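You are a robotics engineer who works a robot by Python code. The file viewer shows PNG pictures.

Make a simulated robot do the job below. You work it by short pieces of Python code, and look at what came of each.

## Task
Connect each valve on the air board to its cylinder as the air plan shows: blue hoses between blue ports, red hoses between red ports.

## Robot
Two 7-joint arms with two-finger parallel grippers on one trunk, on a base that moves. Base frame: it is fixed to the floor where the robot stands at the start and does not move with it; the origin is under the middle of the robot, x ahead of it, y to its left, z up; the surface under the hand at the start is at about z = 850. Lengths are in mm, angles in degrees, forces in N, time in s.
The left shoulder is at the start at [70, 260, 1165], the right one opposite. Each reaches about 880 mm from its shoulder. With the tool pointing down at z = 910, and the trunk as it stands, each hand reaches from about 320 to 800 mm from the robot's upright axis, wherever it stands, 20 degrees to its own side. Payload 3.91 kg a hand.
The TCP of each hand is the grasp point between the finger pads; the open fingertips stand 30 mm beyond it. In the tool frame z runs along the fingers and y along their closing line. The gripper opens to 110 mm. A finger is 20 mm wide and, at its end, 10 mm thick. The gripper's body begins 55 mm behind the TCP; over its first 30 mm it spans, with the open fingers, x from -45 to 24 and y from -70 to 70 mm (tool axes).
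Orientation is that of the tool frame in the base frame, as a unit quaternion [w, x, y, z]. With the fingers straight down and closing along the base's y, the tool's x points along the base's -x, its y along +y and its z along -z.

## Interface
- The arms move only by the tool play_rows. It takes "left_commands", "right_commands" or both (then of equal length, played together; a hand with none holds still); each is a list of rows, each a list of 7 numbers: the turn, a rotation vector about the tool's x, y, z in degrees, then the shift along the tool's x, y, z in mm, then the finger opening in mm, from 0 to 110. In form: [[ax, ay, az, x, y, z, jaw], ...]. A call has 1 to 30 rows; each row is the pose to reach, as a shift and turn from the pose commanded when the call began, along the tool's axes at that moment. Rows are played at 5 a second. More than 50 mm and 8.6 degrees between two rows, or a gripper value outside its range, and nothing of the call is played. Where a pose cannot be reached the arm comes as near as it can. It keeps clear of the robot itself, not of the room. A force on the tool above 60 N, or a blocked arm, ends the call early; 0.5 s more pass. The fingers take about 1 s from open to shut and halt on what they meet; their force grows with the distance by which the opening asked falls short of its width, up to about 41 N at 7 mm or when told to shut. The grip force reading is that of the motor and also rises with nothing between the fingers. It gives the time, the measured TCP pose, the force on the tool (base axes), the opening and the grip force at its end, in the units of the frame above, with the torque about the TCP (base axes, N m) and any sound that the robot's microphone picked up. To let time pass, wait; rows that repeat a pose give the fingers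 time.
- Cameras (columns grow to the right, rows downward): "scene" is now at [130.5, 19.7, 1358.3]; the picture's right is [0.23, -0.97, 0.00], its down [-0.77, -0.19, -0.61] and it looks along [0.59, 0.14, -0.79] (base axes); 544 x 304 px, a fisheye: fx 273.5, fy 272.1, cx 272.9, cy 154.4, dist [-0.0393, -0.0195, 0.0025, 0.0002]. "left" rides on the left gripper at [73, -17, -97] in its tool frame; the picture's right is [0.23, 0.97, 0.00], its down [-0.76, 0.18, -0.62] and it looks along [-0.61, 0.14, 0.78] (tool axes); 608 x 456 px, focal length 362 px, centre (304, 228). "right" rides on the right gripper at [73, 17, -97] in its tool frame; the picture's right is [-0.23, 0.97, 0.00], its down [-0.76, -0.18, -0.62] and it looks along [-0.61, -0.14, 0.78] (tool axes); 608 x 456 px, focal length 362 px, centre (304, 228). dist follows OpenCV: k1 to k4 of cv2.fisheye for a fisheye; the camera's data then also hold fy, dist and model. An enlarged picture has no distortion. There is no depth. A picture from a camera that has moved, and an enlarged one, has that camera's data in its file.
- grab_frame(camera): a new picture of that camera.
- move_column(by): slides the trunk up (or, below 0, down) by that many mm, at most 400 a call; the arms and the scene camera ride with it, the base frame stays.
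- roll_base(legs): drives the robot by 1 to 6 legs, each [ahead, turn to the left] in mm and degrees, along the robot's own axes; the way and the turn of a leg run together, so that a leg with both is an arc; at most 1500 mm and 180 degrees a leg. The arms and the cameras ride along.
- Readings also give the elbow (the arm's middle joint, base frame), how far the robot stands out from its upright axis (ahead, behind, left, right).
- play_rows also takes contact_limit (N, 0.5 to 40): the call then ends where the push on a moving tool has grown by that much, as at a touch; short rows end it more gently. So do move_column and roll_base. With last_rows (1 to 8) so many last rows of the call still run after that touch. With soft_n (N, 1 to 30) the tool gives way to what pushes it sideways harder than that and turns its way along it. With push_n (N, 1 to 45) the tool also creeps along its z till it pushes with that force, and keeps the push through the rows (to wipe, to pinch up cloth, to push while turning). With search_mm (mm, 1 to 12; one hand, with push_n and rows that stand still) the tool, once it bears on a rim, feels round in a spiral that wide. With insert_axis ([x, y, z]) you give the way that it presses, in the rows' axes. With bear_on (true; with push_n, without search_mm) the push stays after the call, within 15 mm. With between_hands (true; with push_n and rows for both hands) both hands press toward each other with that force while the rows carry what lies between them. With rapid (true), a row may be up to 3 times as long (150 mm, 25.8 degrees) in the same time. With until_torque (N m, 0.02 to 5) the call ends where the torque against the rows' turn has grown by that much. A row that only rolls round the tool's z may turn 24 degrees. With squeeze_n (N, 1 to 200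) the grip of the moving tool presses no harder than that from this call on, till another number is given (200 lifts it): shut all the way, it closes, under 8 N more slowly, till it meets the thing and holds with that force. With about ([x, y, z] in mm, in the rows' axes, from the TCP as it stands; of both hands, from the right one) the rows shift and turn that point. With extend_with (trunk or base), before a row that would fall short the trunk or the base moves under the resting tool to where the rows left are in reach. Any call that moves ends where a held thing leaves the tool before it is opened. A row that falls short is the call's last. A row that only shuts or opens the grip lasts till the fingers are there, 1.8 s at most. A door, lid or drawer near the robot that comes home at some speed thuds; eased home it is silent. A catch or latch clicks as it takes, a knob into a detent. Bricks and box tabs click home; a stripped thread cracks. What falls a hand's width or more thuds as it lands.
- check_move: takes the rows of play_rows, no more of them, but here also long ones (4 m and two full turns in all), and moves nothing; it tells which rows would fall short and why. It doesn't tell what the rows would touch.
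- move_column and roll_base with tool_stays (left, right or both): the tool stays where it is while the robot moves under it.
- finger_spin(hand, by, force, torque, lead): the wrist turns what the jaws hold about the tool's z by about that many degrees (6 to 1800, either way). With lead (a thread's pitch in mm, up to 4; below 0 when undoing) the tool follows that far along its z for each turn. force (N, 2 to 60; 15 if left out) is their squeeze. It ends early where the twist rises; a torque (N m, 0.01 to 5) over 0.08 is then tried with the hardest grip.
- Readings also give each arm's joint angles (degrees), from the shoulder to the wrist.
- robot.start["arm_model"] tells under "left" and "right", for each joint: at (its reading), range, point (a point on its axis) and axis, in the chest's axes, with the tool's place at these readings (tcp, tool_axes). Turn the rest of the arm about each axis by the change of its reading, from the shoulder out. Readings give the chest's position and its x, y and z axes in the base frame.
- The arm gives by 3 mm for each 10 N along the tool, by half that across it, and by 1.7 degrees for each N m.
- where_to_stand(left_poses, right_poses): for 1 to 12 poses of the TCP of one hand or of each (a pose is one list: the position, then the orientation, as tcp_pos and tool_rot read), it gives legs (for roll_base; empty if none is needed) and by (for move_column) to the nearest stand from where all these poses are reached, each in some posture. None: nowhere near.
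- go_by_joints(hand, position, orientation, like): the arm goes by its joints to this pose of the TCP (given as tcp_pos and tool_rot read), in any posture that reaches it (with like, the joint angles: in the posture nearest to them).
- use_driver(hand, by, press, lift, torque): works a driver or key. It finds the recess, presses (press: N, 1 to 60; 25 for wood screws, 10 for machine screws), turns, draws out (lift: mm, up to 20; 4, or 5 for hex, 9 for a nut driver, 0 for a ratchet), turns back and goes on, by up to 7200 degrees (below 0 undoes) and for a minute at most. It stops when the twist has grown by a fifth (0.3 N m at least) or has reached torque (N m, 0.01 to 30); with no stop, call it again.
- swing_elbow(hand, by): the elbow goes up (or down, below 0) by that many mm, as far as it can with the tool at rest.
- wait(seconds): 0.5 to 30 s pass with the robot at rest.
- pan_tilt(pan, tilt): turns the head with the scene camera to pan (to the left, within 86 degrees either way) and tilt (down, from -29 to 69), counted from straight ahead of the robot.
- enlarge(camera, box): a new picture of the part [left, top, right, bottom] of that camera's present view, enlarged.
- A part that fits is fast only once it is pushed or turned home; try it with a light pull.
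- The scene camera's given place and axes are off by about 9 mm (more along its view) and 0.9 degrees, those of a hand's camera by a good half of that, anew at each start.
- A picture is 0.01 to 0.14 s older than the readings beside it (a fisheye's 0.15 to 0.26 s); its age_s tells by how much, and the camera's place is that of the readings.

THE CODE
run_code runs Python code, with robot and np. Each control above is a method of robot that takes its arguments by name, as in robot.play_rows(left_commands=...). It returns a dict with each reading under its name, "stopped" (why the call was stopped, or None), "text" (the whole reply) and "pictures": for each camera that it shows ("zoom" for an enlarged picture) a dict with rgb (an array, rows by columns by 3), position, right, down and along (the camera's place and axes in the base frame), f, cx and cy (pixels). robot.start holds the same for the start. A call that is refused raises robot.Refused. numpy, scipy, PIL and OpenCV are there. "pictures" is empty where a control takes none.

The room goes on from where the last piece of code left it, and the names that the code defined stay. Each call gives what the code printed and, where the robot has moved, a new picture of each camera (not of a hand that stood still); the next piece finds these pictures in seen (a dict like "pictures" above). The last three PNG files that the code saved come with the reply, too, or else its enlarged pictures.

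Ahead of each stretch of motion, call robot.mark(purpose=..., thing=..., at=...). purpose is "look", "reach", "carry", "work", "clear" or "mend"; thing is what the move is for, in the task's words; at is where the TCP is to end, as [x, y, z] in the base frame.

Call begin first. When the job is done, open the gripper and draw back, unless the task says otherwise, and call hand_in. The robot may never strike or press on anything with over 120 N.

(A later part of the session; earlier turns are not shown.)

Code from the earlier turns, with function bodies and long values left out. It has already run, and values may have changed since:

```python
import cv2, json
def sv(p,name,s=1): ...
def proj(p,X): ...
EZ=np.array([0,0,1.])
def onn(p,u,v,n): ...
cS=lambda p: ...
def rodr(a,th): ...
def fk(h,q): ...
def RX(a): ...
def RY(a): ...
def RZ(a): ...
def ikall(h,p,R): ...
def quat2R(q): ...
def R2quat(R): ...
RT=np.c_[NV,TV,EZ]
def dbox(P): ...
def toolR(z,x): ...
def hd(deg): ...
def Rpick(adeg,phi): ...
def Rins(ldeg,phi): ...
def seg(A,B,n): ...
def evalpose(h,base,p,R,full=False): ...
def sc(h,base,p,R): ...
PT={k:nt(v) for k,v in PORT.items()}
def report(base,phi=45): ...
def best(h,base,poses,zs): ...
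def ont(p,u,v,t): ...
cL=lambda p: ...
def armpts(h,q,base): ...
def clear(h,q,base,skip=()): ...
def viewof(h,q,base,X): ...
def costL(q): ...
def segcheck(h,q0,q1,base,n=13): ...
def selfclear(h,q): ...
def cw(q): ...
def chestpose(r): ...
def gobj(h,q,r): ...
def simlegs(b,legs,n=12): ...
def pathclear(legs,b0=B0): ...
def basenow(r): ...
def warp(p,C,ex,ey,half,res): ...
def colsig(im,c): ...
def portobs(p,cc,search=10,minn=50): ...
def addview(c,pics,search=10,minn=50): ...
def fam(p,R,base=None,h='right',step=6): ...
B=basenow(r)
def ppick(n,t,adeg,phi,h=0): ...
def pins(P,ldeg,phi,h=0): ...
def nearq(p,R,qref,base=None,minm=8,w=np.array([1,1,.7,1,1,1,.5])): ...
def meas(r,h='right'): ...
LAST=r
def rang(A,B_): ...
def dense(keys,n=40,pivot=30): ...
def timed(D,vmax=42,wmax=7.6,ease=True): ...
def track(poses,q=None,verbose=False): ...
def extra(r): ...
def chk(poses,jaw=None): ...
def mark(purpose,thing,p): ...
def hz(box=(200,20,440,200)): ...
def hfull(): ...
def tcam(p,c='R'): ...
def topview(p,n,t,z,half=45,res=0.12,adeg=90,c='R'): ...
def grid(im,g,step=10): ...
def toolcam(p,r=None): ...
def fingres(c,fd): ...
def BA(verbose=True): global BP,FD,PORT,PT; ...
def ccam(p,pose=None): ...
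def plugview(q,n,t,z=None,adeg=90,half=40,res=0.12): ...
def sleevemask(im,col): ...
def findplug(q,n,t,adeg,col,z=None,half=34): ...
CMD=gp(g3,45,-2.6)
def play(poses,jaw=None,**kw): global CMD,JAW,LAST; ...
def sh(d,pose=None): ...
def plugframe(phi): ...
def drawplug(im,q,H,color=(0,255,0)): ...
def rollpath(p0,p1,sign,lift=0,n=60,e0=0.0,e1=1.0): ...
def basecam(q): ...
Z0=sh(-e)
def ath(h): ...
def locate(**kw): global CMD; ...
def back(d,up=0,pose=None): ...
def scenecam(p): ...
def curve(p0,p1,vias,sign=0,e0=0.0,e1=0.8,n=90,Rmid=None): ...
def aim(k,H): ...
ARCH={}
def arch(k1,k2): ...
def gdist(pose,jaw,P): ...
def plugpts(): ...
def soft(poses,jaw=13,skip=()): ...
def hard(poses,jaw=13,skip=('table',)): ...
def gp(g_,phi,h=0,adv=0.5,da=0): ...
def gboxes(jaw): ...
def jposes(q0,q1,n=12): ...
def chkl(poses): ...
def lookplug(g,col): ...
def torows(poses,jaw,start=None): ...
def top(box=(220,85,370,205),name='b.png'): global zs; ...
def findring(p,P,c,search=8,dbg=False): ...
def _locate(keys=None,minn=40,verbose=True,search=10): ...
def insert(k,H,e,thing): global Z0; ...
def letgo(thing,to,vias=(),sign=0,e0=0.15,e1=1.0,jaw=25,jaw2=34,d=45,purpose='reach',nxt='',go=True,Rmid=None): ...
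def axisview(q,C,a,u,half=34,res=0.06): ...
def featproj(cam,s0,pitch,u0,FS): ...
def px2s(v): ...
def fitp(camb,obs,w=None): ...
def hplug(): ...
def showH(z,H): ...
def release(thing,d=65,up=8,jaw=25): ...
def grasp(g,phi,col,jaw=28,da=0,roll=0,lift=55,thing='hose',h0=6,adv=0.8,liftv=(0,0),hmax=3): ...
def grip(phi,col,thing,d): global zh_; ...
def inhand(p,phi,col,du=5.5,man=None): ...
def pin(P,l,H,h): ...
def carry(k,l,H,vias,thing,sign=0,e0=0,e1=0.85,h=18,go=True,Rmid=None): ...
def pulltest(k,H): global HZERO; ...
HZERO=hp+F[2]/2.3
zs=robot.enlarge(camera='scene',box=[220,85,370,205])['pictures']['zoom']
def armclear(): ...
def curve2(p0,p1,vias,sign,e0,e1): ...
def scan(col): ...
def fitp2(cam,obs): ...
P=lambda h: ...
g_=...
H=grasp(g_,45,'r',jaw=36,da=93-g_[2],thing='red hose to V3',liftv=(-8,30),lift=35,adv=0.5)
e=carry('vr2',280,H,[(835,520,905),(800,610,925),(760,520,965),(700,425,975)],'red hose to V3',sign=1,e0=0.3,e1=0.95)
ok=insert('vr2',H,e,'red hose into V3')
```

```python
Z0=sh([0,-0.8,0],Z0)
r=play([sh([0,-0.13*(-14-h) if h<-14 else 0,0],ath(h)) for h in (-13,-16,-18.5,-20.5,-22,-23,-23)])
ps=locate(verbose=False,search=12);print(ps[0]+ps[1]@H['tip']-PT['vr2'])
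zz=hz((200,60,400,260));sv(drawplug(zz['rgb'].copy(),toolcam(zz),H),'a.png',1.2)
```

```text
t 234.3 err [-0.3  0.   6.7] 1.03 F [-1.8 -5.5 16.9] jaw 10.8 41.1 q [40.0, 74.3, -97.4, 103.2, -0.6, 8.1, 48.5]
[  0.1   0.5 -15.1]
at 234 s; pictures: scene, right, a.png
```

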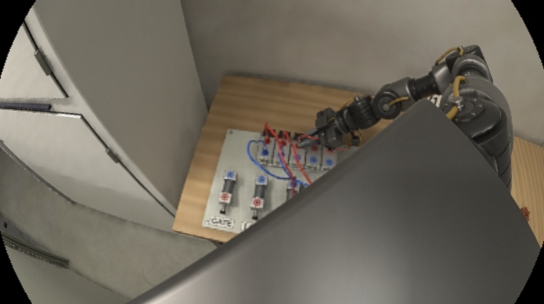

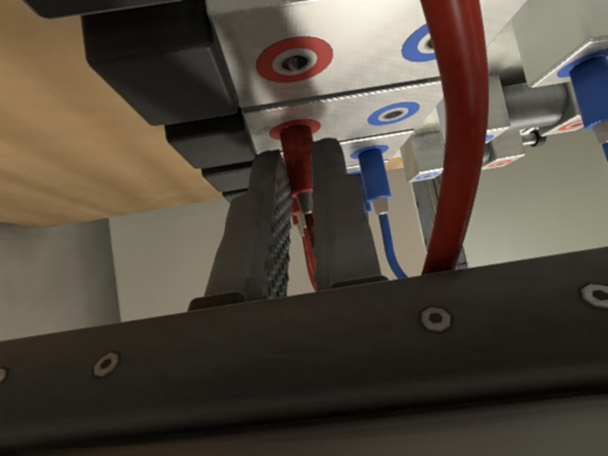

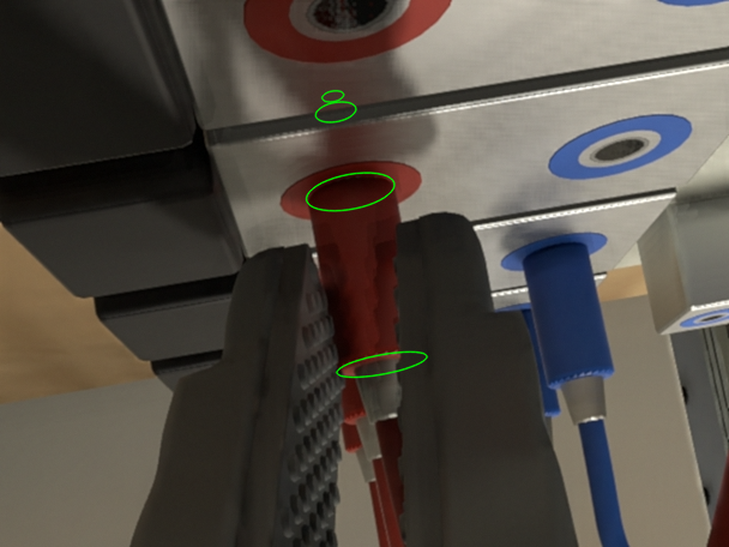

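```python
def pulltest(k,H):
    global HZERO
    F=RT.T@np.array(LAST['right_wrist_force']);h=CMD[0][2]-Z0[0][2];hp=h+(F[2]+3.0)/(2.4 if k[0]=='v' else 2.8)
    r=play([ath(hp-3),ath(hp-0.3),ath(hp)]);F=RT.T@np.array(r['right_wrist_force'])
    for it in range(2):
        if F[2]>-3.5: hp+=min(1.6,(F[2]+5)/3.6);r=play([ath(hp),ath(hp)]);F=RT.T@np.array(r['right_wrist_force'])
    HZERO=hp+F[2]/2.3-0.3
    ps=locate(verbose=False,search=12);d=-15
    if ps: e=ps[0]+ps[1]@H['tip']-PT[k];d=e[2];print('pull',round(F[2],1),'tip - port',e)
    zz=hz((200,60,400,260));sv(drawplug(zz['rgb'].copy(),toolcam(zz),H),'a.png',1.2)
    return F[2]<-3.4 and d<-14.2
print(ok:=pulltest('vr2',H))
```

```text
t 235.1 err [ 0.7 -1.1 -0. ] 0.12 F [ 0.2 -0.9 -4.3] jaw 10.9 40.4 q [40.4, 74.6, -97.2, 104.2, -1.9, 6.9, 48.8]
pull -4.3 tip - port [  0.1   0.3 -15. ]
True
at 235 s; pictures: scene, a.png
```

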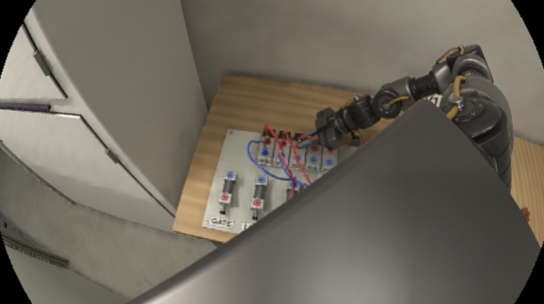

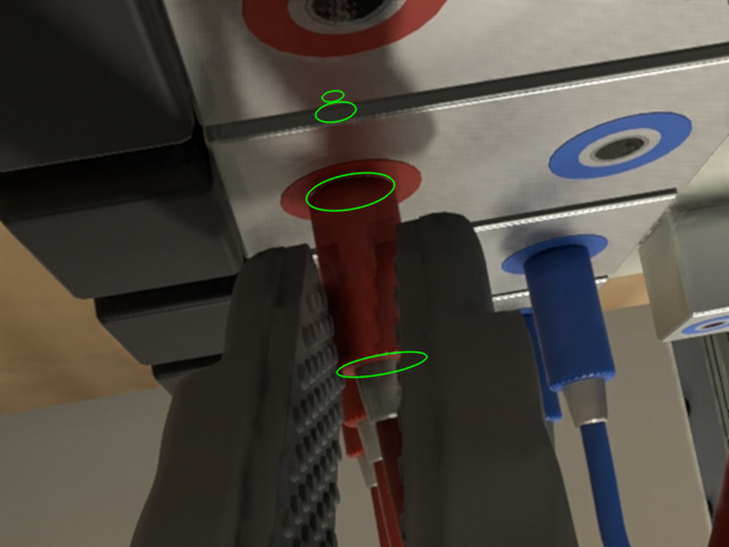

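```python
def insert(k,H,e,thing):
    global Z0
    Z0=sh(-e);mark('work',thing,ath(-15)[0])
    r=play([ath(h) for h in [h for h in (15,8) if h<e[2]-3]+[4]])
    ps=locate(verbose=False)
    if ps:
        e2=ps[0]+ps[1]@H['tip']-PT[k];print('at mouth',e2)
        if np.linalg.norm(e2-[0,0,4])<5: Z0=sh(-e2*[0.8,0.8,1])
    def look(): zz=hz((200,60,400,260));sv(drawplug(zz['rgb'].copy(),toolcam(zz),H),'a.png',1.2)
    r=play([ath(h) for h in (2.5,0.5,-1.5,-3.5,-6)],contact_limit=7)
    F=RT.T@np.array(r['right_wrist_force'])
    if r['stopped'] or F[2]>7.5: print('RESISTS at',CMD[0][2]-Z0[0][2]);look();return False
    Z0=sh(np.r_[np.clip(F[:2]*0.2,-0.6,0.6),0],Z0)
    r=play([ath(h) for h in (-8.5,-11,-13.5,-16,-18,-19.5,-21)],contact_limit=21)
    snap='snap' in r['text'];ps=locate(verbose=False,search=12);d=(ps[0]+ps[1]@H['tip']-PT[k])[2] if ps else None;print('depth',d)
    if not snap or (d is not None and d>-14.3): print('NOT HOME');look();return False
    return pulltest(k,H)
HALF=['vr2'];r=release('red hose in V3',d=70,up=5)
g0=(858,195,-45.);tg=gp(g0,46,60)
P_=timed(curve(CMD,tg,[(730,290,995)],e0=0.05,e1=1));print(len(P_),c:=chkl(P_+[gp(g0,46,0)]));soft(P_,40);hard(P_,56)
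if c.startswith('every'):
    mark('reach','other plug of the red hose',gp(g0,46,0)[0])
    r=play(P_,np.linspace(25,56,len(P_)));armclear();print(scan('r'))
```

```text
t 235.9 err [ 1.2 -0.9  0.1] 0.22 F [ 0.5 -0.   0.1] jaw 23.8 0.1 q [40.3, 74.3, -97.2, 103.7, -1.8, 7.1, 48.8]
t 237.4 err [ 0.  -1.2 -1.2] 0.08 F [ 0.4  0.6 -0.5] jaw 24.6 0.2 q [41.5, 85.3, -95.5, 110.1, -4.9, 11.5, 48.4]
15 every row is in reach
arches {} plugs (62, 'fing', 0)
hard (67, 'fing', 'valve', 0)
t 241.2 err [ 0.2 -0.9  0.5] 0.28 F [-0.9 -0.2  0.4] jaw 58.5 0.0 q [54.9, 60.0, -94.0, 83.1, -75.6, -52.6, 32.4]
arm clear 108 valve 13 elbow [ 697.8  154.7 1288.6]
[('r', [298.0, 180.0], [872.7, 194.6, 856.0])]
at 241 s; pictures: scene, right
```

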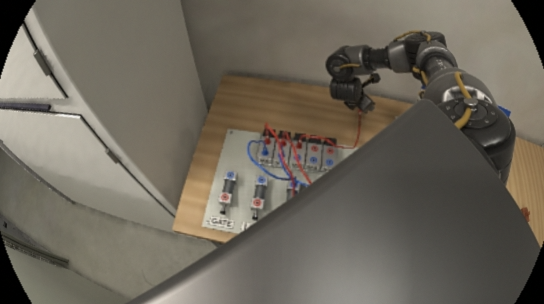

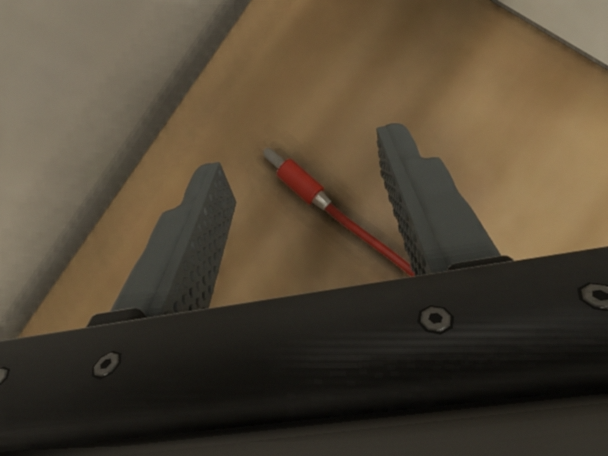

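```python
g_=lookplug((872.7,194.6,-3),'r')
def arch(k1,k2,lean=0):
    A,B_=PT[k1]+[0,0,35],PT[k2]+[0,0,35];a=np.linalg.norm((A-B_)[:2])/2;b=np.sqrt(2*(433/np.pi)**2-a*a);th=np.linspace(0,np.pi,45)
    d=(A-B_)/np.linalg.norm(A-B_);side=np.cross(EZ,d);h=b*np.sin(th);ang=np.radians(lean)*np.minimum(1,h/60)
    ARCH[k1+k2]=(A+B_)/2+np.outer(np.cos(th),(A-B_)/2)+np.outer(h*np.cos(ang),EZ)+np.outer(h*np.sin(ang),side)
def showarch(box=(220,85,370,205)):
    top(box);im=zs['rgb'].copy();c=scenecam(zs)
    for a,P in ARCH.items(): cv2.polylines(im,[proj(c,P).astype(np.int32)],False,(0,255,0),1)
    sv(im,'b.png',1.5)
arch('vb0','cb2',42);arch('vb1','cb3',22);arch('vr0','cr2',3);arch('vr1','cr3',5);showarch()
def armsoft(q,base=None):
    P,rad=armpts('right',q,base or B);A=np.vstack(list(ARCH.values()));return round(float((np.linalg.norm(P[:14,None]-A,axis=2)-rad[:14,None]).min()))
for k in ('cr0','cb0'):
  for l in (200,220,240,300,330,0,20,40):
    p=pins(PT[k],l,44);r_=evalpose('right',B,*p,True)
    s_='none' if r_ is None else str([(int(r_[2][i]),int(r_[1][i]),armsoft(r_[0][i])) for i in np.argsort(-r_[1])[:1]])+str(r_[0][np.argmax(r_[1])])
    print(k,l,s_,end=' ');soft([p],25)
```

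```text
plug [872.  194.8  -7.6] size 13.08 27.96 fill 0.94
cr0 200 [(4, 4, -27)][  40.6   15.1 -105.4  108.6    0.2 -110.7  124. ] arches {} plugs (107, 'body', 0)
cr0 220 [(16, 16, -13)][  52.7   17.3 -122.8  115.     1.   -98.8  124. ] arches {} plugs (86, 'body', 0)
cr0 240 [(8, 8, 26)][  67.8    9.3 -137.7  118.1  -36.3  -86.   164. ] arches {'vb0cb2': (2, 'body', 0)} plugs (77, 'wrist', 0)
cr0 300 [(35, 35, -36)][ 18.9  38.7 -50.8 108.8 -46.5 -22.5  38. ] arches {'vr0cr2': (-23, 'wrist', 0), 'vb0cb2': (-8, 'wrist', 0), 'vr1cr3': (-2, 'wrist', 0), 'vb1cb3': (-32, 'wrist', 0)} plugs (28, 'cam', 0)
cr0 330 [(47, 47, -30)][ 56.7  38.  -98.3  96.5 -36.7   7.5  33.4] arches {'vr0cr2': (-21, 'wrist', 0), 'vb0cb2': (-5, 'wrist', 0), 'vr1cr3': (12, 'wrist', 0), 'vb1cb3': (7, 'wrist', 0)} plugs (11, 'cam', 0)
cr0 0 [(35, 35, 11)][  68.3   23.5 -111.3   79.7  -48.4   28.8   12. ] arches {'vb0cb2': (-6, 'body', 0)} plugs (52, 'cam', 0)
cr0 20 [(26, 26, 45)][  72.5   10.9 -120.4   67.2  -57.3   40.    -6.6] arches {'vb0cb2': (8, 'body', 0)} plugs (77, 'body', 0)
cr0 40 [(14, 14, 74)][  74.    -3.2 -132.    54.2  -66.4   49.4  -28. ] arches {} plugs (100, 'body', 0)
cb0 200 [(12, 12, -30)][  41.8   23.2  -99.9  108.7   -1.8 -102.6  120. ] arches {'vb0cb2': (5, 'wrist', 0)} plugs (97, 'body', 0)
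cb0 220 [(26, 26, -20)][  56.6   25.6 -120.9  114.1   -2.7  -89.   124. ] arches {'vb0cb2': (-16, 'wrist', 0)} plugs (84, 'wrist', 0)
cb0 240 [(28, 28, -36)][  44.7   35.4 -116.7  115.2   45.4  -65.5   56. ] arches {'vr0cr2': (-4, 'wrist', 0), 'vb0cb2': (-29, 'wrist', 0)} plugs (43, 'cam', 0)
cb0 300 [(42, 42, -25)][ 31.   45.2 -62.7 101.3 -40.5 -10.   39.7] arches {'vr0cr2': (-25, 'wrist', 0), 'vb0cb2': (-20, 'body', 0), 'vr1cr3': (-27, 'wrist', 0), 'vb1cb3': (-21, 'wrist', 0)} plugs (6, 'cam', 0)
cb0 330 [(44, 44, -10)][ 60.3  39.2 -99.2  86.2 -39.3  18.5  28. ] arches {'vr0cr2': (-19, 'wrist', 0), 'vb0cb2': (-21, 'body', 0), 'vr1cr3': (20, 'cam', 0), 'vb1cb3': (11, 'body', 0)} plugs (-2, 'cam', 0)
cb0 0 [(31, 31, 47)][  71.    22.5 -115.4   66.4  -51.7   40.     2.4] arches {'vr0cr2': (19, 'body', 0), 'vb0cb2': (-3, 'body', 0)} plugs (27, 'body', 0)
cb0 20 [(19, 19, 77)][  73.     7.5 -127.3   49.2  -64.    52.5  -22.1] arches {'vb0cb2': (19, 'body', 0)} plugs (53, 'body', 0)
cb0 40 none arches {} plugs (80, 'body', 0)
at 241 s; pictures: plug.png, b.png
```

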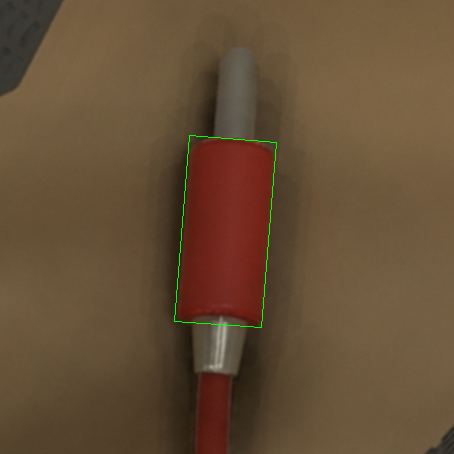

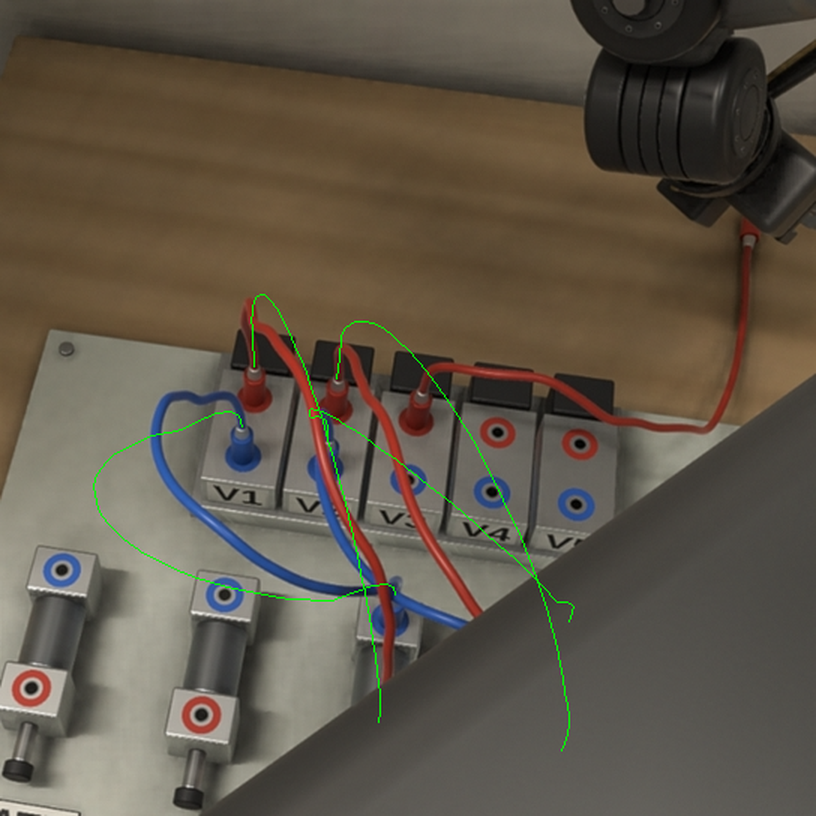

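```python
import inspect
sv(robot.grab_frame(camera='scene')['pictures']['scene'],'s.png',2)
sv(robot.grab_frame(camera='right')['pictures']['right'],'r.png',1.5)
```

```text
at 241 s; pictures: s.png, r.png
```

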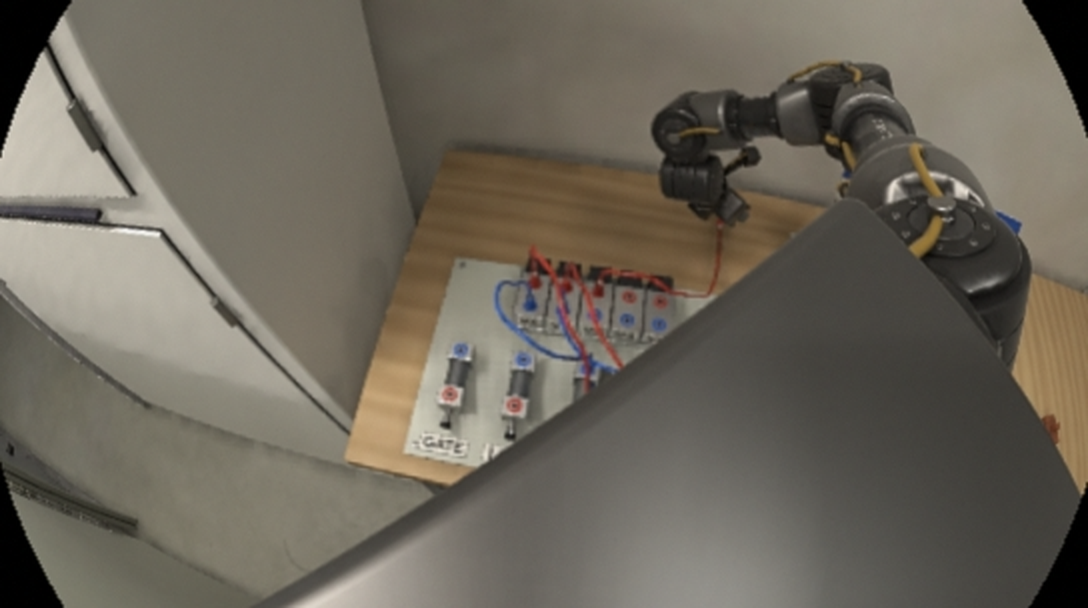

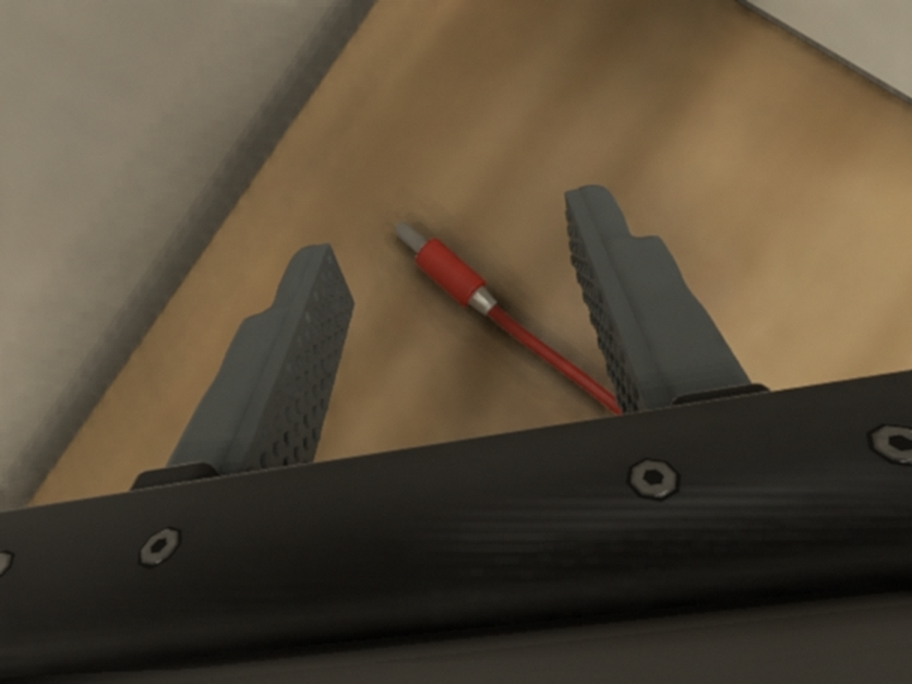

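```python
print({k:v for k,v in PT.items()})
for da in (0,-15):
    P0=gp(g_,44,0,adv=0,da=da)
    hn=CMD[0][2]-P0[0][2];print(hn)
    PP=timed(dense([CMD,gp(g_,44,max(16,hn*0.5),adv=0,da=da),gp(g_,44,6,adv=0,da=da)]),vmax=20)+[gp(g_,44,-3,adv=0,da=da)]
    print(len(PP),chkl(PP));hard(PP,30);soft(PP,30)
    fam(*P0)
print(LAST['right_joint angles'])
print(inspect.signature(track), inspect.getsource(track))
```

```text
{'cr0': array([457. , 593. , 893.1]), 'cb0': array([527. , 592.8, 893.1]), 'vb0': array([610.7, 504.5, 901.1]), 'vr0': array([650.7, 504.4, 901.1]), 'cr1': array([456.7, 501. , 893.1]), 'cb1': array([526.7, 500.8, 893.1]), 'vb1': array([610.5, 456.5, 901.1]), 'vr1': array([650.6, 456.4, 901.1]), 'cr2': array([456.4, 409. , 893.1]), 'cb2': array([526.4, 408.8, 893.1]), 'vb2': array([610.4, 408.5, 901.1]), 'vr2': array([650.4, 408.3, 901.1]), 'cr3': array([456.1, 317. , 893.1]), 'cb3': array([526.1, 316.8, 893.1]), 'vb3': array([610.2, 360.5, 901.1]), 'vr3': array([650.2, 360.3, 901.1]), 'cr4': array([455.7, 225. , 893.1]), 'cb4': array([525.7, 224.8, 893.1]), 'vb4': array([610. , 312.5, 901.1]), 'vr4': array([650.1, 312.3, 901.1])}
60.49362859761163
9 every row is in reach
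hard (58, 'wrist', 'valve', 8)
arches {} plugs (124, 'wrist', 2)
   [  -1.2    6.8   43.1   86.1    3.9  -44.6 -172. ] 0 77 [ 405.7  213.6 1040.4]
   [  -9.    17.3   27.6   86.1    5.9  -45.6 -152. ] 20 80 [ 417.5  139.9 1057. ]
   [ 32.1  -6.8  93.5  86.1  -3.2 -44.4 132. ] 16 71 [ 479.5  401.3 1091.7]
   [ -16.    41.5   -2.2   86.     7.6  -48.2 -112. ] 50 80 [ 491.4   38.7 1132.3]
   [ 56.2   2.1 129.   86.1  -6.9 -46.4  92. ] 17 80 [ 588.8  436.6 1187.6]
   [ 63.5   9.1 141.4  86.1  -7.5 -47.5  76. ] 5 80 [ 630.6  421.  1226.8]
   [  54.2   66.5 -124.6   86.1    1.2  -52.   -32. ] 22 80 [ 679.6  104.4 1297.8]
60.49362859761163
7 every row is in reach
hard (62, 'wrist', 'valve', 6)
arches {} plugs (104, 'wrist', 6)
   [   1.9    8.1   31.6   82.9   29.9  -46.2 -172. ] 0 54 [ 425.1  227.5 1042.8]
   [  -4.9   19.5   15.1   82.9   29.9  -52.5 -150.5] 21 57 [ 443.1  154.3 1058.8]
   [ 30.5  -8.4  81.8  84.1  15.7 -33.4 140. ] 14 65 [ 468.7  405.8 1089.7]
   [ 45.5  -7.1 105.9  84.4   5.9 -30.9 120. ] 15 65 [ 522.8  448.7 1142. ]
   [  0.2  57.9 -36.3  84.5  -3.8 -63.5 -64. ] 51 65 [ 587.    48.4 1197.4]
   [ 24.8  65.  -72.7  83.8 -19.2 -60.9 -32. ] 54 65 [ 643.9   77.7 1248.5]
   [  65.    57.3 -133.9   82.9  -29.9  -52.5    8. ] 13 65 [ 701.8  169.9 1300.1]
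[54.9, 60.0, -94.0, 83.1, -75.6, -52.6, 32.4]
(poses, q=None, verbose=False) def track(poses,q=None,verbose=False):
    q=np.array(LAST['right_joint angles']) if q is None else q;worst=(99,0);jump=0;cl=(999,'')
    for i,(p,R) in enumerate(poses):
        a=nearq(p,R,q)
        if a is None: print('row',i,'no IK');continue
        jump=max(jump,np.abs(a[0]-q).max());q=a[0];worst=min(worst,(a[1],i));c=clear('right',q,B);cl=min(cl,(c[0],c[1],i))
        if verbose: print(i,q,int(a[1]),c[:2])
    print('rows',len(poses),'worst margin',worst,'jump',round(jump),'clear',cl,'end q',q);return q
at 241 s; pictures: scene
```

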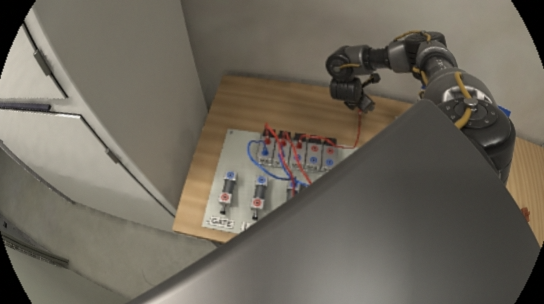

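```python
mark('reach','red hose from V3, free plug',gp(g_,44,0,adv=0)[0])
H=grasp(g_,44,'r',jaw=30,adv=0,thing='red hose from V3, free plug',liftv=(-20,10),lift=55)
print(H)
```

```text
t 243.3 err [ 1.3 -1.6  0.3] 0.26 F [-1.1  0.3  0.5] jaw 29.8 0.0 q [53.0, 67.8, -122.6, 87.7, 1.9, -52.9, -34.3]
TOUCH stopped in row 6 ( short by [ 0.   0.  -6.1]
t 245.1 err [ 0.6 -1.  -0.1] 0.23 F [ 0.2  0.8 -0.1] jaw 29.8 0.1 q [52.4, 67.1, -122.5, 86.8, 2.2, -52.7, -34.0]
   > stopped in row 6 (right hand): the force on the tool changed by as much as was asked; the commanded pose now lies on the row's line, as far along as the tool got
touch at h 0.2 meas 0.2
t 245.8 err [ 0.7 -0.9 -0.2] 0.23 F [ 0.1 -0.   0.5] jaw 11.1 41.2 q [52.4, 67.1, -122.5, 86.8, 2.3, -52.7, -34.0]
t 246.8 err [ 1.3  0.1 -0.2] 0.23 F [ 0.2  0.9 -0.2] jaw 11.1 41.4 q [57.1, 74.3, -119.8, 100.7, -2.3, -59.5, -37.4]
feat [90, 318, 771, 920] s0,pitch,u0 [-0.31, -0.69, 0.16] res [-0.6, 1.2, -2.1, 1.6, 0.3, -0.6] left edge [-6.7, -6.04] tip dev 0.49
tip y -0.38 width 5.88
{'phi': np.float64(44.69296644864287), 'a': array([ 0.7, -0. ,  0.7]), 'u': array([ 0.7,  0. , -0.7]), 'face': array([ 7.8, -0.3, 40.1]), 'tip': array([18.4, -0.5, 50.8]), 'col': 'r', 'fit': array([-0.3, -0.7,  0.2]), 'im': array([[[115,  91,  61],
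        [116,  92,  62],
        [116,  92,  62],
        ...,
        [  0,   0,   0],
        [  0,   0,   0],
        [  0,   0,   0]],

       [[115,  91,  62],
        [116,  92,  63],
        [116,  92,  63],
        ...,
        [  0,   0,   0],
        [  0,   0,   0],
        [  0,   0,   0]],

       [[114,  90,  61],
        [115,  92,  62],
        [116,  92,  62],
        ...,
        [  0,   0,   0],
        [  0,   0,   0],
        [  0,   0,   0]],

       ...,

       [[ 30,  30,  28],
        [ 30,  30,  27],
        [ 31,  31,  28],
        ...,
        [ 64,  65,  58],
        [ 64,  64,  57],
        [ 64,  65,  57]],

       [[ 30,  30,  27],
        [ 30,  31,  28],
        [ 31,  31,  28],
        ...,
        [ 64,  65,  58],
        [ 64,  64,  57],
        [ 64,  65,  58]],

       [[ 30,  30,  27],
        [ 30,  30,  27],
        [ 30,  31,  27],
        ...,
        [ 64,  65,  58],
        [ 63,  64,  57],
        [ 64,  65,  58]]], shape=(600, 282, 3), dtype=uint8)}
at 247 s; pictures: scene, right, a.png
```

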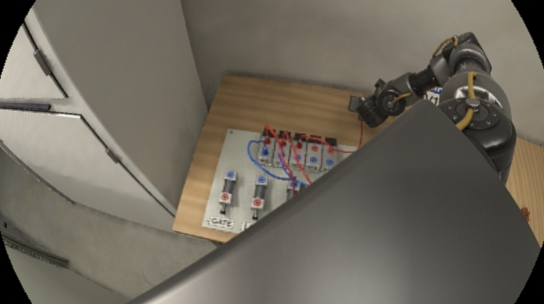

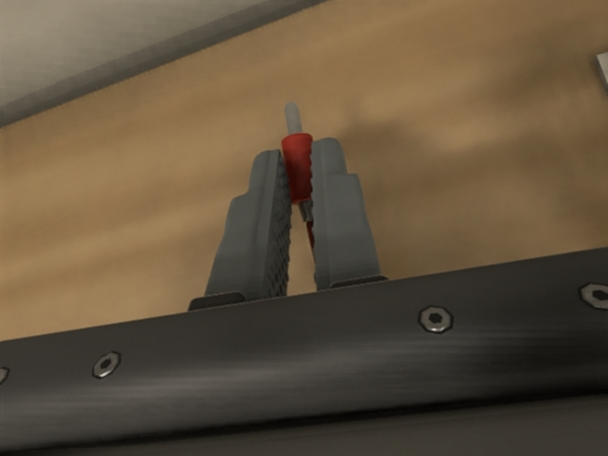

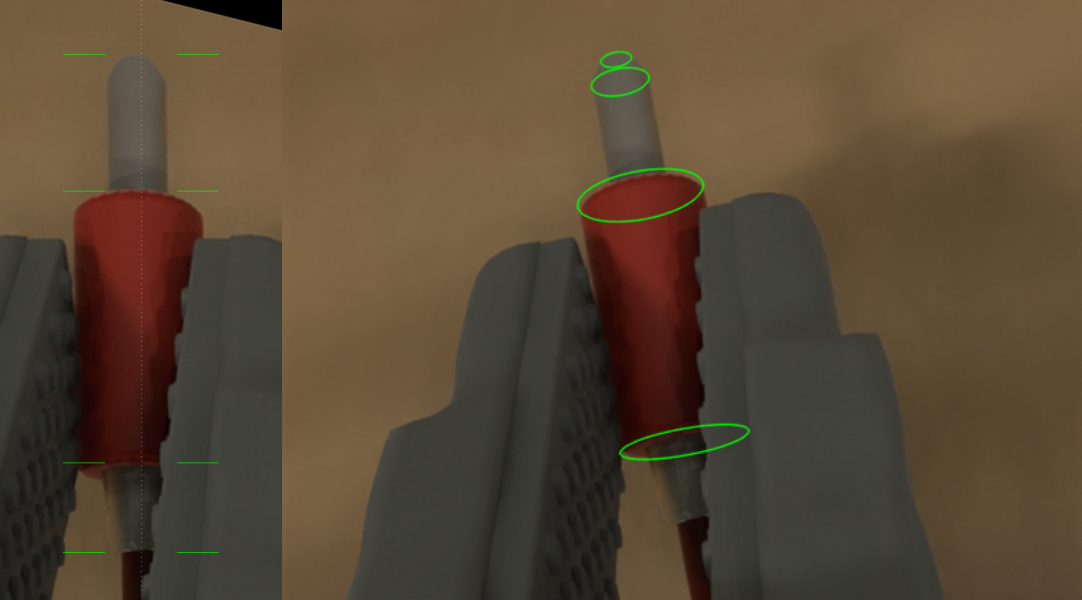

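```python
print(CMD[0]+30*CMD[1][:,2])
def trackfull(P,q=None):
    q=np.array(LAST['right_joint angles']) if q is None else q;worst=(99,0);cl=(999,'');so=(999,0);jump=0
    for i,(p,R) in enumerate(P):
        a=nearq(p,R,q)
        if a is None: print('row',i,'no IK');continue
        jump=max(jump,np.abs(a[0]-q).max());q=a[0];worst=min(worst,(round(a[1]),i));c=clear('right',q,B);cl=min(cl,(c[0],c[1],i));so=min(so,(armsoft(q),i))
    print('  margin',worst,'jump',round(jump),'clear',cl,'soft',so,'end q',np.round(q))
for l,vias,e0,e1 in [(20,[(790,290,1010),(735,440,1050),(660,570,1050),(530,600,1000)],0,0.85),
                     (20,[(790,290,1010),(735,440,1050),(660,570,1050),(530,600,1000)],0,0.6),
                     (20,[(800,290,1010),(755,440,1050),(670,580,1040),(530,605,1000)],0,0.65)]:
    P=carry('cr0',l,H,vias,'red hose V3-GATE',0,e0,e1,go=False);trackfull(P)
    print([int(np.linalg.norm(p+R@H['face']-PT['vr2'])) for p,R in P])
```

```text
[852.  204.8 911.9]
18 every row is in reach
arches {'vb0cb2': (1, 'body', 16)} plugs (90, 'body', 17)
hard (38, 'fing', 'cyl', 17)
 seated: arches {'vb0cb2': (10, 'body', 0)} plugs (76, 'body', 0)
  margin (7, 4) jump 32 clear (np.float64(37.680332494969015), 'cyl', 17) soft (51, 17) end q [  76.   12. -119.   72.  -59.   41.   -4.]
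[282, 259, 238, 217, 198, 182, 171, 169, 176, 189, 204, 216, 225, 233, 244, 254, 263, 268]
21 right hand would fall short: row 13, 14 (row 13: joint 3 at its end (1 is at the shoulder); short by 17.0 mm and 4.0 degrees; another posture of the arm reaches the last 
arches {'vb0cb2': (1, 'body', 19)} plugs (90, 'body', 20)
hard (38, 'fing', 'cyl', 20)
 seated: arches {'vb0cb2': (10, 'body', 0)} plugs (76, 'body', 0)
row 14 no IK
  margin (0, 12) jump 161 clear (np.float64(37.68669876436646), 'cyl', 20) soft (51, 20) end q [  78.   12. -124.   73.  -52.   43.    0.]
[285, 265, 248, 231, 215, 199, 185, 173, 166, 166, 172, 183, 195, 209, 219, 227, 235, 244, 254, 263, 268]
20 right hand would fall short: row 12, 13, 14 (row 12: joint 3 at its end (1 is at the shoulder); short by 12.0 mm and 2.0 degrees; another posture of the arm reaches the l
arches {'vb0cb2': (2, 'body', 18)} plugs (90, 'body', 19)
hard (38, 'fing', 'cyl', 19)
 seated: arches {'vb0cb2': (10, 'body', 0)} plugs (76, 'body', 0)
row 11 no IK
row 12 no IK
  margin (3, 13) jump 156 clear (np.float64(37.680332494969015), 'cyl', 19) soft (51, 19) end q [  76.   12. -119.   72.  -59.   41.   -4.]
[284, 264, 246, 230, 214, 200, 188, 181, 178, 182, 191, 201, 212, 222, 230, 239, 248, 257, 264, 268]
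at 247 s; pictures: scene
```

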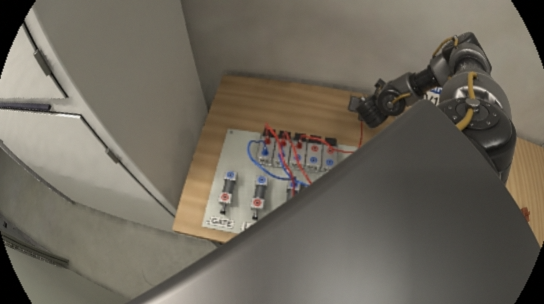

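```python
for l,vias,e0,e1 in [(35,[(790,290,1010),(735,440,1050),(660,580,1045),(530,615,1000)],0,0.85),
                     (40,[(790,290,1000),(735,440,1045),(660,580,1045),(530,615,1000)],0,0.9),
                     (32,[(795,290,990),(740,440,1040),(660,580,1045),(530,620,1000)],0,0.85)]:
    P=carry('cr0',l,H,vias,'red hose V3-GATE',0,e0,e1,go=False);trackfull(P)
track(P,verbose=True)
```

```text
19 every row is in reach
arches {'vb0cb2': (19, 'body', 18)} plugs (104, 'body', 18)
hard (38, 'fing', 'cyl', 18)
 seated: arches {} plugs (93, 'body', 0)
  margin (5, 13) jump 30 clear (np.float64(37.64636815705504), 'cyl', 18) soft (71, 18) end q [  76.    2. -123.   60.  -71.   45.  -24.]
19 every row is in reach
arches {'vb0cb2': (24, 'body', 18)} plugs (108, 'fing', 6)
hard (37, 'wrist', 'lwall', 14)
 seated: arches {} plugs (100, 'body', 0)
  margin (6, 4) jump 30 clear (np.float64(35.589399119199925), 'lwall', 14) soft (78, 18) end q [  77.   -2. -128.   58.  -71.   48.  -28.]
19 every row is in reach
arches {'vb0cb2': (15, 'body', 18)} plugs (100, 'body', 18)
hard (38, 'fing', 'cyl', 18)
 seated: arches {} plugs (89, 'body', 0)
  margin (8, 10) jump 30 clear (np.float64(37.62522868562275), 'cyl', 18) soft (67, 18) end q [  76.    4. -123.   63.  -67.   45.  -19.]
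0 [  64.2   74.2 -120.4  103.5  -19.   -59.2  -28. ] 26 (np.float64(68.66972622577691), 'table')
1 [  67.6   72.4 -112.   107.8  -48.5  -57.   -12. ] 35 (np.float64(91.408788610115), 'valve')
2 [  73.    67.8 -109.3  110.2  -69.9  -50.     1.3] 14 (np.float64(110.17070714336627), 'valve')
3 [  90.7   59.  -128.4  111.9  -72.1  -37.5   10. ] 11 (np.float64(117.73990686062199), 'valve')
4 [  98.8   50.8 -136.5  111.3  -70.5  -25.3   12. ] 10 (np.float64(120.39873700112038), 'valve')
5 [ 100.4   45.3 -134.9  108.1  -71.9  -15.    10.2] 12 (np.float64(124.02811735580556), 'valve')
6 [ 101.2   39.8 -133.8  103.2  -72.1   -5.     6.9] 11 (np.float64(123.6503207518308), 'wall')
7 [ 101.8   33.8 -134.    96.9  -71.3    5.     2.9] 12 (np.float64(122.4266502592825), 'wall')
8 [  99.1   29.4 -129.    88.5  -75.3   12.5   -3.6] 8 (np.float64(122.87609868139702), 'wall')
9 [  98.6   22.8 -130.6   79.8  -74.7   22.5   -9.2] 9 (np.float64(126.81010112418403), 'wall')
10 [  96.9   16.2 -131.9   70.2  -75.6   32.3  -16. ] 8 (np.float64(124.22931262871384), 'lwall')
11 [  96.     9.  -137.8   62.7  -72.5   44.7  -20. ] 9 (np.float64(92.85638689530924), 'lwall')
12 [  92.8    4.1 -138.5   55.8  -74.4   52.5  -25.6] 8 (np.float64(67.50572005196284), 'lwall')
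13 [  90.1    0.8 -139.2   52.7  -73.5   58.7  -28. ] 7 (np.float64(54.02251672354305), 'lwall')
14 [  87.2   -0.7 -138.4   51.9  -71.5   62.5  -28.8] 8 (np.float64(50.09619260472027), 'lwall')
15 [  83.7   -0.2 -134.6   53.3  -69.9   61.4  -28. ] 12 (np.float64(54.144669731053), 'lwall')
16 [  80.4    2.3 -127.5   58.6  -69.1   52.5  -23. ] 14 (np.float64(65.18703046905648), 'lwall')
17 [  77.8    3.7 -124.8   62.3  -67.1   47.5  -19.3] 16 (np.float64(47.35221137901215), 'cyl')
18 [  76.3    4.2 -123.2   63.3  -67.2   45.   -18.6] 16 (np.float64(37.62522868562275), 'cyl')
rows 19 worst margin (np.float64(7.798254443821293), 13) jump 30 clear (np.float64(37.62522868562275), 'cyl', 18) end q [  76.3    4.2 -123.2   63.3  -67.2   45.   -18.6]
at 247 s; pictures: scene
```

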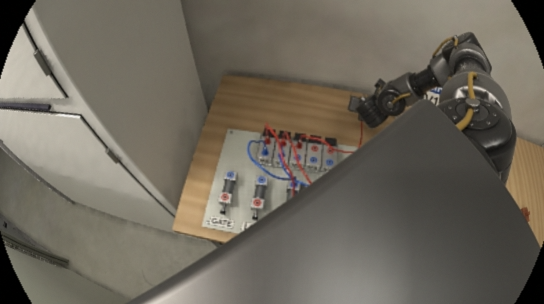

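```python
e=carry('cr0',32,H,[(795,290,990),(740,440,1040),(660,575,1048),(530,615,1000)],'red hose V3-GATE',0,0,0.85);armclear()
```

```text
18 every row is in reach
arches {'vb0cb2': (15, 'body', 17)} plugs (100, 'body', 17)
hard (38, 'fing', 'cyl', 17)
 seated: arches {} plugs (89, 'body', 0)
t 250.8 err [ 0.4 -0.4 -0.7] 0.27 F [-0.4  0.  -0.2] jaw 10.8 40.8 q [76.2, 4.2, -123.1, 64.0, -66.8, 44.4, -17.8]
rings [('cr0', 72, 10.5), ('cr1', 72, 10.5), ('cr2', 49, 10.5)] 
  off [1.37, 2.12, 0.01, -0.06, -0.0, 0.04] sd [0.36, 0.11, 0.24] cost 0.8
tip - port [ 1.6  2.  17.9] axis [0.005, -0.001, -1.0]
arm clear 82 lwall 11 elbow [ 609.5  507.7 1308.5]
at 251 s; pictures: scene, right, a.png, b.png
```

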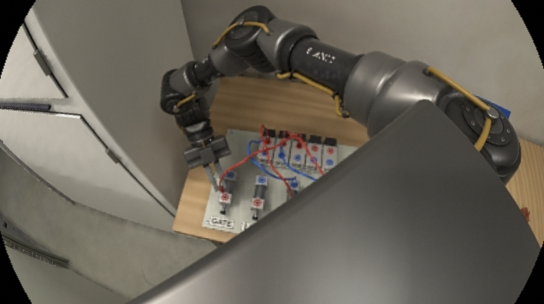

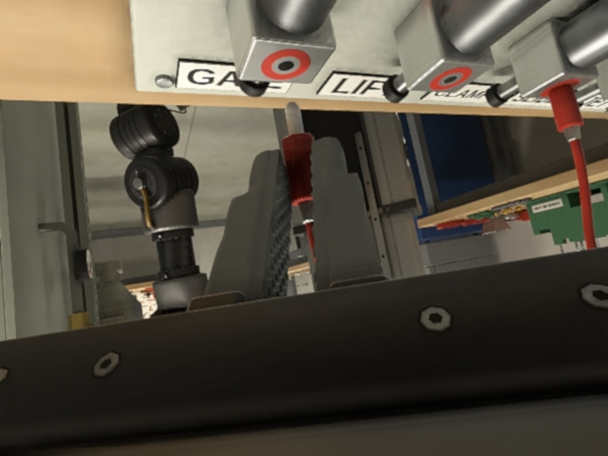

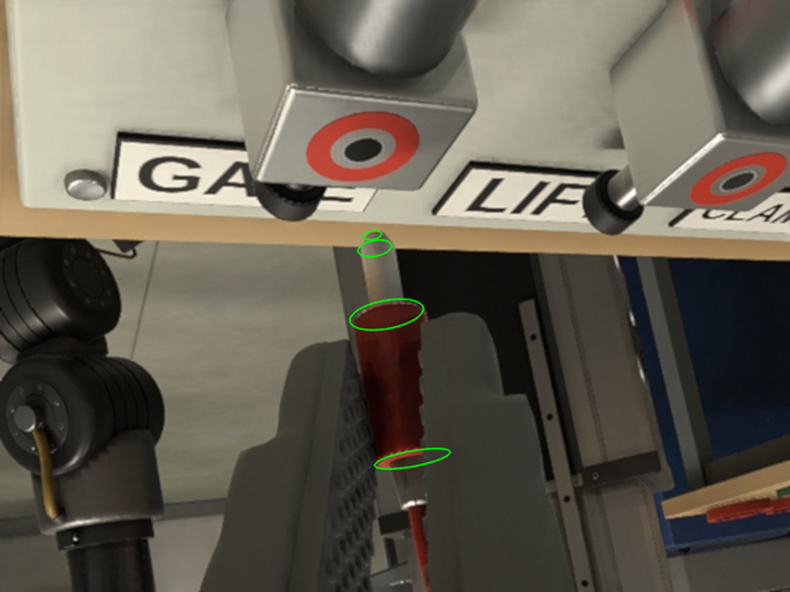

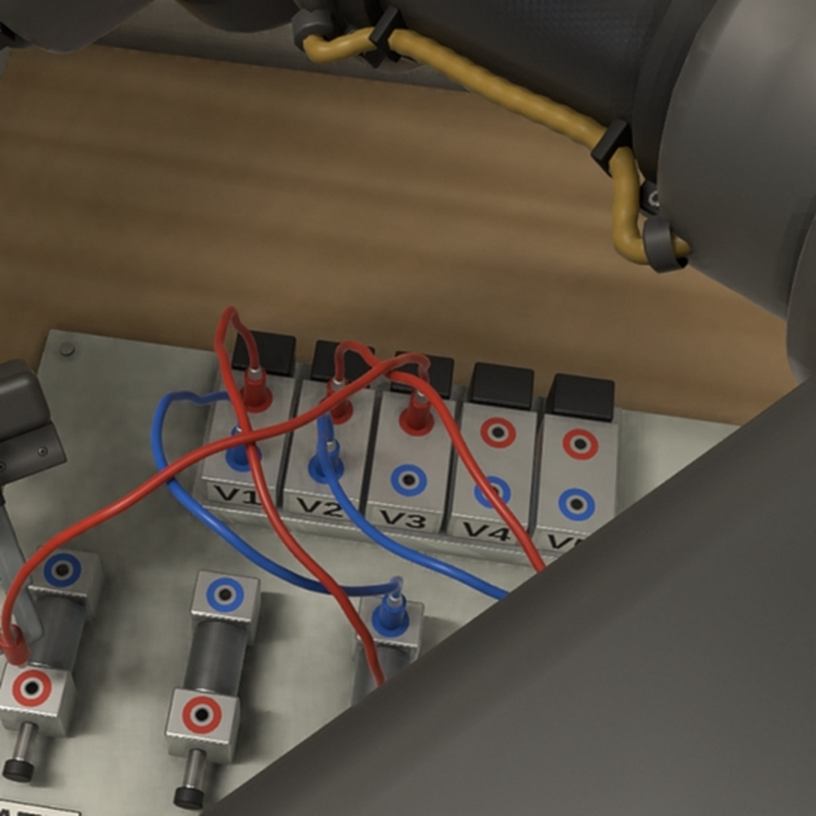

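```python
ok=insert('cr0',H,e,'red hose V3-GATE');print(ok);top((190,85,340,205))
```

```text
t 251.7 err [-0.7 -0.2  0.3] 0.28 F [ 0.4 -0.6 -0.1] jaw 10.8 41.0 q [74.7, 3.4, -124.2, 62.0, -66.0, 44.4, -18.6]
at mouth [-0.5 -0.   3.6]
t 253.0 err [0.9 0.6 0.9] 0.26 F [2.1 1.8 2.7] jaw 10.8 41.1 q [74.0, 2.6, -125.2, 60.0, -65.5, 45.2, -19.5]
t 254.6 err [ 2.1 -0.3  5.7] 0.38 F [ 3.  -0.5 19.4] jaw 10.8 40.6 q [72.8, 0.6, -127.8, 55.7, -65.1, 47.9, -21.4]
   > heard: snap
depth -15.05626647027816
t 255.3 err [ 0.9  0.2 -2.1] 0.55 F [ 0.8  2.8 -4.9] jaw 10.8 41.1 q [73.0, 2.1, -125.9, 58.5, -64.9, 45.1, -20.1]
pull -4.9 tip - port [  0.7   0.8 -14.9]
True
at 255 s; pictures: scene, right, a.png, b.png
```

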